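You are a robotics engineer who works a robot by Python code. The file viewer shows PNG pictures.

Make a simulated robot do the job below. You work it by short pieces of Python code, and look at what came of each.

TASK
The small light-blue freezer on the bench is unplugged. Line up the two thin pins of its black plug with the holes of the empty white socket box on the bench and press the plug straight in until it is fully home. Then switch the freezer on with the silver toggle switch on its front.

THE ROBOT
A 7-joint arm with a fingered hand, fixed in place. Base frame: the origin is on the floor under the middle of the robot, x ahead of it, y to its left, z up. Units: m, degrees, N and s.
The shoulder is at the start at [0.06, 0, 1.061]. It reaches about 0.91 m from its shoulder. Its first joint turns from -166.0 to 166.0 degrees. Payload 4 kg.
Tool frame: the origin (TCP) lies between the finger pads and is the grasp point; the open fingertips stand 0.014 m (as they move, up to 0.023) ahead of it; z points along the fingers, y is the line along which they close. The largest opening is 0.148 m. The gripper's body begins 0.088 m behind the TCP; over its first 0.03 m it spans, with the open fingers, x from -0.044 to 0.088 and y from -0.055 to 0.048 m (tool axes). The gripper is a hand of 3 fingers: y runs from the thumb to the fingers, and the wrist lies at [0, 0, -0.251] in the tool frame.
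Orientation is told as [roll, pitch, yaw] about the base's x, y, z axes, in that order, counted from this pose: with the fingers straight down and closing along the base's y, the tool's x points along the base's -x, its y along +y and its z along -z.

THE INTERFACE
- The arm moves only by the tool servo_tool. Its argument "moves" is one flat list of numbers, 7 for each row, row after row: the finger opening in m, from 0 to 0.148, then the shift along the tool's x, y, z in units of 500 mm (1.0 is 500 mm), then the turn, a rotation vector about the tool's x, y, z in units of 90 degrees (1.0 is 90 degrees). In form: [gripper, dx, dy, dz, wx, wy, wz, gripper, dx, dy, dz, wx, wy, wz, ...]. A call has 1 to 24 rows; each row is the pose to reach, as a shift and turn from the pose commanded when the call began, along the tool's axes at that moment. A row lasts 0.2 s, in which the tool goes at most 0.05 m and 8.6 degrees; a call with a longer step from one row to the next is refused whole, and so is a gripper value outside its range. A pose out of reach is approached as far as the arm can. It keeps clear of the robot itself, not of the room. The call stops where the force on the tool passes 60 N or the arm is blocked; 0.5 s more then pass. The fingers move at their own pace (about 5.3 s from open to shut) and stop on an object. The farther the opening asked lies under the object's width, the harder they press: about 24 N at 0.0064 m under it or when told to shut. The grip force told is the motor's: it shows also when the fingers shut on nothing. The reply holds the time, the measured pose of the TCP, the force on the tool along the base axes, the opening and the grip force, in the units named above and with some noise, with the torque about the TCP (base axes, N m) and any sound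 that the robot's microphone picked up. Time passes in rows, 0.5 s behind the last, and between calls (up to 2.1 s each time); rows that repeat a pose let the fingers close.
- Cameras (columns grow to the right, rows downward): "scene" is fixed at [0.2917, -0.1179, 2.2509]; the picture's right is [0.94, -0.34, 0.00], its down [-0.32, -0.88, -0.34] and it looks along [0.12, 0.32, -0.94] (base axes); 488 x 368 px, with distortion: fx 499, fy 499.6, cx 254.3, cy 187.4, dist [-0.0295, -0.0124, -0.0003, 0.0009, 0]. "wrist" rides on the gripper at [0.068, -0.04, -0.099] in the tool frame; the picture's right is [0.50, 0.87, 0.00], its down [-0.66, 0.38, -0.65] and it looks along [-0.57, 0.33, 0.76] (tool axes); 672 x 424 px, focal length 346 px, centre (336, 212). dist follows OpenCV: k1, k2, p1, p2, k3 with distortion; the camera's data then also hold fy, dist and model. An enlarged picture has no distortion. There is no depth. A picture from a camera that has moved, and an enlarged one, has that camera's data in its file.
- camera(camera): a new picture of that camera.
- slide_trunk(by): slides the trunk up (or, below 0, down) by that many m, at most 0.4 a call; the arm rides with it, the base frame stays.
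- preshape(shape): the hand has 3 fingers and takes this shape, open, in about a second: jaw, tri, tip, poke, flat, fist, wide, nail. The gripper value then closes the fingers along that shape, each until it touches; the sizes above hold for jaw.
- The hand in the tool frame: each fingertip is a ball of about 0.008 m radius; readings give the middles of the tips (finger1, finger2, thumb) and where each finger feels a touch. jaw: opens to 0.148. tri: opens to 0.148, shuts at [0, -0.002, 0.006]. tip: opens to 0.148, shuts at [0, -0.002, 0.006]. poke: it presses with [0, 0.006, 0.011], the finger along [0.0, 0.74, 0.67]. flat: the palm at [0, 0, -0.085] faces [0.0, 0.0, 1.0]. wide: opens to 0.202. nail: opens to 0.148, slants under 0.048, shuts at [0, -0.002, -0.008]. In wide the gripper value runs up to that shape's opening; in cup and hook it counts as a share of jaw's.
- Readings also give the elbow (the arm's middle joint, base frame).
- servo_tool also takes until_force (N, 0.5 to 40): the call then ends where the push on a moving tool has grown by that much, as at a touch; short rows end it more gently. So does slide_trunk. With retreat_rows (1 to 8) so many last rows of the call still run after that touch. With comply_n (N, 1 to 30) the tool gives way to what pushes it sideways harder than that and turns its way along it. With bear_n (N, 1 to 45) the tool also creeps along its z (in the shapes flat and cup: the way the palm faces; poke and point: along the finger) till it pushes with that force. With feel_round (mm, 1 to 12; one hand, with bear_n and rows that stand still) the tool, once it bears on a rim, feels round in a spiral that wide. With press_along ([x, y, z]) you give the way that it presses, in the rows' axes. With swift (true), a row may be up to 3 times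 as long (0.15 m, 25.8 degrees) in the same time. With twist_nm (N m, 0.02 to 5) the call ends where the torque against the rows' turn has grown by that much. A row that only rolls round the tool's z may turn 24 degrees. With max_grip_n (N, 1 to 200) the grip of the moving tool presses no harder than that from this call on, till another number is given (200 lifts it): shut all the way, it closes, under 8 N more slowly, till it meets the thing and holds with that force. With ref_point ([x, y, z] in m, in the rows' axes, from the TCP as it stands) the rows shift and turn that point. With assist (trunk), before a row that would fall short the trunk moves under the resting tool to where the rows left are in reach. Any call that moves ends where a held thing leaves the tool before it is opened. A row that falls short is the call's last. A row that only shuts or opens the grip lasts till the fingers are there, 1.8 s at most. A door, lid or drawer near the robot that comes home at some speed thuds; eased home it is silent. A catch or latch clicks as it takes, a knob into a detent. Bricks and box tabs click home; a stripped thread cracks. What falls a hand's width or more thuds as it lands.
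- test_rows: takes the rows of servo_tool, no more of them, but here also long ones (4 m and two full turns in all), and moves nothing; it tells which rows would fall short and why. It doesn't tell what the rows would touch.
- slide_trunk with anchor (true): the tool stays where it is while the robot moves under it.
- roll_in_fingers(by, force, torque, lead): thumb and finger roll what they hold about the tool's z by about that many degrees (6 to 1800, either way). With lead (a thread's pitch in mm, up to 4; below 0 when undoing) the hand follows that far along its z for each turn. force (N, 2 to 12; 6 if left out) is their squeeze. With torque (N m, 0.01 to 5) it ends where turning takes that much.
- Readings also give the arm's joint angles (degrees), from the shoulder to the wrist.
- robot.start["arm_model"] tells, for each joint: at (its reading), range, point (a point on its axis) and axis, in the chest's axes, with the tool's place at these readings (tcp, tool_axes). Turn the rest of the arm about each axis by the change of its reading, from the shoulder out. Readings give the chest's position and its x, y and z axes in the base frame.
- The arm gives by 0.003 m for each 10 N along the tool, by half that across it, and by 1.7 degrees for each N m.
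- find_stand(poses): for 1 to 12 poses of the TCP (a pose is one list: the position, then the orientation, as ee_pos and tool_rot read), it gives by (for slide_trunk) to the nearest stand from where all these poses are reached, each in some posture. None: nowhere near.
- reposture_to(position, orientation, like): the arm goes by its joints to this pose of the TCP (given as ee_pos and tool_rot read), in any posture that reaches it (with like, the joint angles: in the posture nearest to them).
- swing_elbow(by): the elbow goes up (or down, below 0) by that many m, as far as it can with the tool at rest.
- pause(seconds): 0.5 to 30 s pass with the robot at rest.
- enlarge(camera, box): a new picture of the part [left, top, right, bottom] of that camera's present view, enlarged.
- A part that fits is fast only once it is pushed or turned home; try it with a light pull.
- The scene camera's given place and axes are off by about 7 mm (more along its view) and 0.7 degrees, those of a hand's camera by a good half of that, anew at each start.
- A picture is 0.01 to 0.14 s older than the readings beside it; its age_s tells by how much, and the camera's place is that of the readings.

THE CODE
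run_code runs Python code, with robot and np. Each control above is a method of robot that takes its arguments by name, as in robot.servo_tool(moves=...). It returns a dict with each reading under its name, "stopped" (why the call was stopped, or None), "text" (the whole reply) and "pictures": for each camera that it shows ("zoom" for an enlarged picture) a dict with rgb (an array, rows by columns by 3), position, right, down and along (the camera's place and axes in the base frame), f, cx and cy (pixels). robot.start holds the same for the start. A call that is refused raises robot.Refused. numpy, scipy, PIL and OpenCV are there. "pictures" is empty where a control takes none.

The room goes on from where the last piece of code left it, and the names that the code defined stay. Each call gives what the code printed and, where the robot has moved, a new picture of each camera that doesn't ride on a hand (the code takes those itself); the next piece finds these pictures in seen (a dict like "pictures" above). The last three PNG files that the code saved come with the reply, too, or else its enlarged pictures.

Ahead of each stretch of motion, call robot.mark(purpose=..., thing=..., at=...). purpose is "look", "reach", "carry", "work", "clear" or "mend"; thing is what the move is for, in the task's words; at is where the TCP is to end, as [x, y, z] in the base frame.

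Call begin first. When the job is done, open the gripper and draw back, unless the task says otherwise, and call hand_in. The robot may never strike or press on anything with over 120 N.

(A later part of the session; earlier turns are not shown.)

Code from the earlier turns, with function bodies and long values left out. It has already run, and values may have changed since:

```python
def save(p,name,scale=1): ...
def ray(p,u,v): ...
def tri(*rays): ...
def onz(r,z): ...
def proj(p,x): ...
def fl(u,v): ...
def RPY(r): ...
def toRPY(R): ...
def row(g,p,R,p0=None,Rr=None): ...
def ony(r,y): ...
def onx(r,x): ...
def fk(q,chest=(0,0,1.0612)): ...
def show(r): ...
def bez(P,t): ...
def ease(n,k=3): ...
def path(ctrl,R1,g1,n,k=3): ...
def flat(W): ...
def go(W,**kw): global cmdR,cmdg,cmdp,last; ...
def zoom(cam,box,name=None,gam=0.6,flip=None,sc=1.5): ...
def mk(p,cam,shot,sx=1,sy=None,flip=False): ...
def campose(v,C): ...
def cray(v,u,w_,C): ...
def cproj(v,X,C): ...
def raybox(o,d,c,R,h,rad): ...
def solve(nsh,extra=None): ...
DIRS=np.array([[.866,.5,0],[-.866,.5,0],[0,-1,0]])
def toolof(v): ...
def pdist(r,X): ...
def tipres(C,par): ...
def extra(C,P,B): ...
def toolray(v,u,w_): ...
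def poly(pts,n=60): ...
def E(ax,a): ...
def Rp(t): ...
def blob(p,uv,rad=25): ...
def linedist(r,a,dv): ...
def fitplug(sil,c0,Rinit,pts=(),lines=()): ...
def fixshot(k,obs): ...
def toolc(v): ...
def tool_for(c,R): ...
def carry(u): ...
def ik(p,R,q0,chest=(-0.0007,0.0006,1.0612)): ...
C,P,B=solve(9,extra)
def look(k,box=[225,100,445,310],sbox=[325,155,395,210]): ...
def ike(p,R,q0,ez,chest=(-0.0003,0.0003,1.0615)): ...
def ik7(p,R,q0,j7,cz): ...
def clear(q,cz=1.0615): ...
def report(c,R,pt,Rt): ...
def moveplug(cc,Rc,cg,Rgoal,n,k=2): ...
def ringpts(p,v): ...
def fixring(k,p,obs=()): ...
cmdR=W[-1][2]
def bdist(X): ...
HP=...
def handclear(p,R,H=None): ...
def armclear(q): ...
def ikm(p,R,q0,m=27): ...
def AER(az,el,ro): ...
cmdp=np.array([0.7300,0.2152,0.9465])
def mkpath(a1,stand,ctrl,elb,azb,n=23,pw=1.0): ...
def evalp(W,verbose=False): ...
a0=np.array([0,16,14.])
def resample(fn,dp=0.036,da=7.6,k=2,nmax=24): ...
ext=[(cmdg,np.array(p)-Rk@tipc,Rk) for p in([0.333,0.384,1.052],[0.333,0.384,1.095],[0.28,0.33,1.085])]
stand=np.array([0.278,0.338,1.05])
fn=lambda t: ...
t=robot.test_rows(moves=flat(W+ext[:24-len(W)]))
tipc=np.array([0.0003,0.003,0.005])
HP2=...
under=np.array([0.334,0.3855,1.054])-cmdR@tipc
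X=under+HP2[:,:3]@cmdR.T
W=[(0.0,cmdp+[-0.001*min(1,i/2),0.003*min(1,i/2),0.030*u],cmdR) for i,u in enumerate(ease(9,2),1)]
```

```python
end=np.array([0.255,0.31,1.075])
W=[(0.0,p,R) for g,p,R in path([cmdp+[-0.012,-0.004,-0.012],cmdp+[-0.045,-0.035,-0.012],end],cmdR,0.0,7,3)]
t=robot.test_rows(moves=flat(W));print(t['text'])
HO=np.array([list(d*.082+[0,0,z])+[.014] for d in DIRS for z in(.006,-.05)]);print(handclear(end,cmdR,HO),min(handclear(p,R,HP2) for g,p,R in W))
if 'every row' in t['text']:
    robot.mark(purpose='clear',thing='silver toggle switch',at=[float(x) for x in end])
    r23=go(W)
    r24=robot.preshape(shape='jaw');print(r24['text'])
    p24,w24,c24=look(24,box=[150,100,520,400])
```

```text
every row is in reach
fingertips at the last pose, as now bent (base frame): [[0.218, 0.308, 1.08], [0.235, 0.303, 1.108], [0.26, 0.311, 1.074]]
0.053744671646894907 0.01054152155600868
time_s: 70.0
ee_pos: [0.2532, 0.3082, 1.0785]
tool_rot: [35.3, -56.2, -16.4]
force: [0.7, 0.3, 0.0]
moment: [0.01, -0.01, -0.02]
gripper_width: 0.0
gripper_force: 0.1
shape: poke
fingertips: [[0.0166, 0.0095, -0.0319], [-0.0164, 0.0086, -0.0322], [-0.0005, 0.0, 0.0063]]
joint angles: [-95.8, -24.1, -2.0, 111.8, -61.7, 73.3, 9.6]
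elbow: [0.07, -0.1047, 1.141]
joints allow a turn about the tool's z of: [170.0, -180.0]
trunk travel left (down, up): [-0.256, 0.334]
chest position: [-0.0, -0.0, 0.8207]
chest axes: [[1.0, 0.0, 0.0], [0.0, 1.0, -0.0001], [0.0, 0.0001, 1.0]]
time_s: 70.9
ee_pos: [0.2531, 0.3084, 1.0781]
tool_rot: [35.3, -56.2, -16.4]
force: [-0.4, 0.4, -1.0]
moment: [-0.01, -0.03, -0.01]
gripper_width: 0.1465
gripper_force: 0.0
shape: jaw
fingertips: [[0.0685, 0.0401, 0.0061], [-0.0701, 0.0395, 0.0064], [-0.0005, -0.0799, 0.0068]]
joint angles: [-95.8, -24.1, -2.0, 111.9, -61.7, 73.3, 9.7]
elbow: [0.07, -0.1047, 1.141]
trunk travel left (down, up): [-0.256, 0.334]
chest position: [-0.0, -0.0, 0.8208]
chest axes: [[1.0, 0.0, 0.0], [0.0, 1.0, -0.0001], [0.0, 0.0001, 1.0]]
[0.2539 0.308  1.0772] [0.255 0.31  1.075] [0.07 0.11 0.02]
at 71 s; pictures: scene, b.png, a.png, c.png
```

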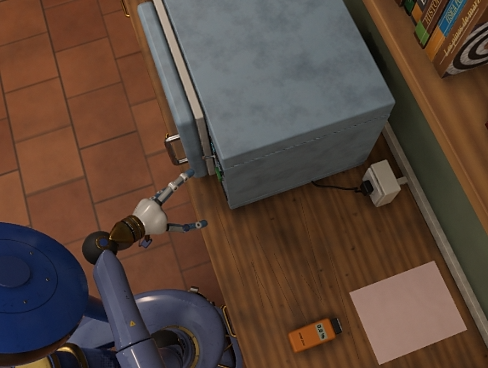

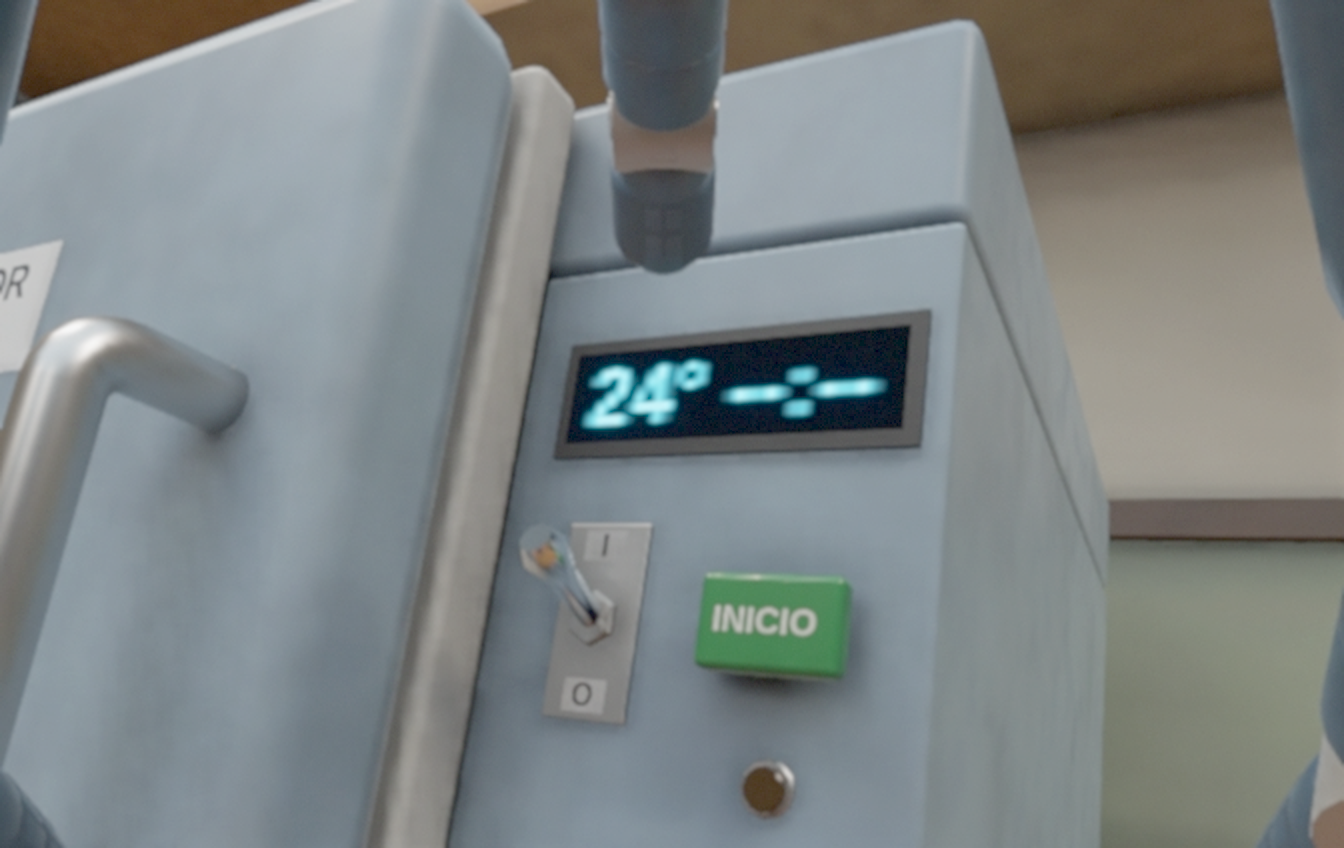

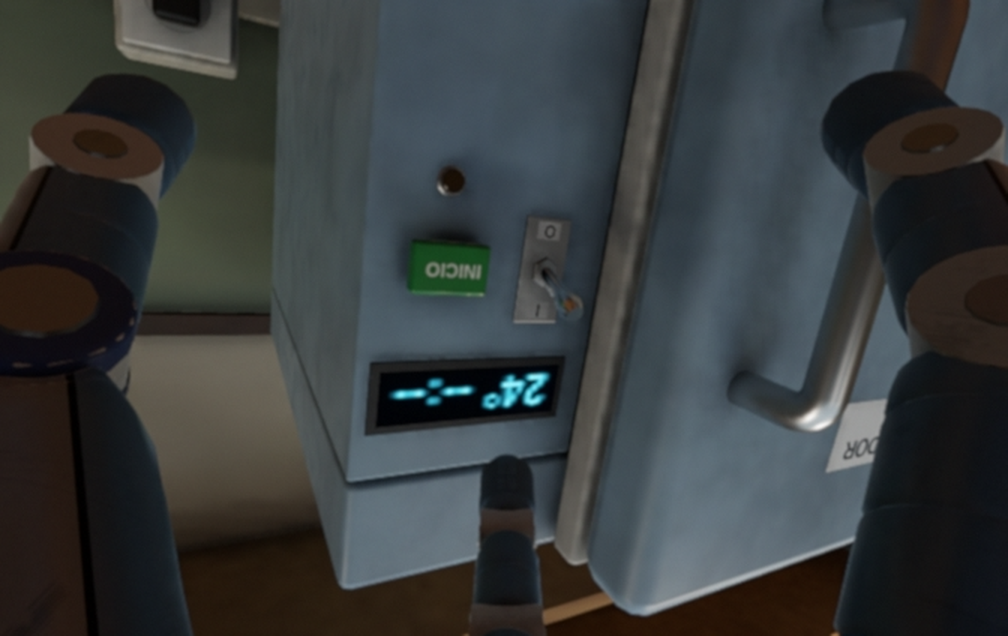

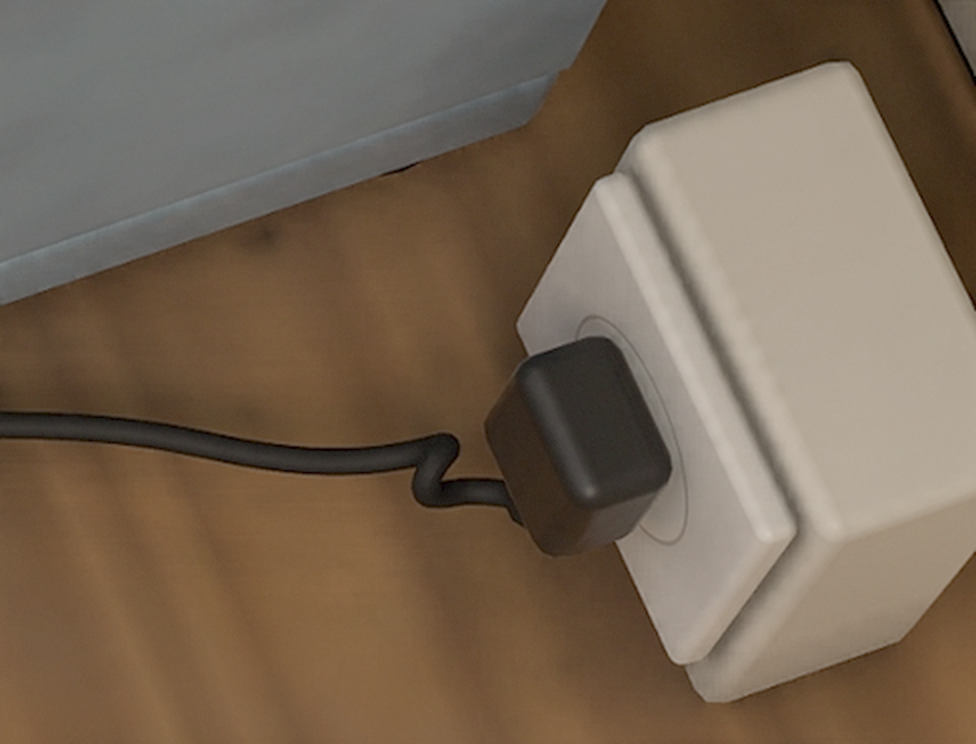

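Request:
hand_in()

```text
Handed in.
```

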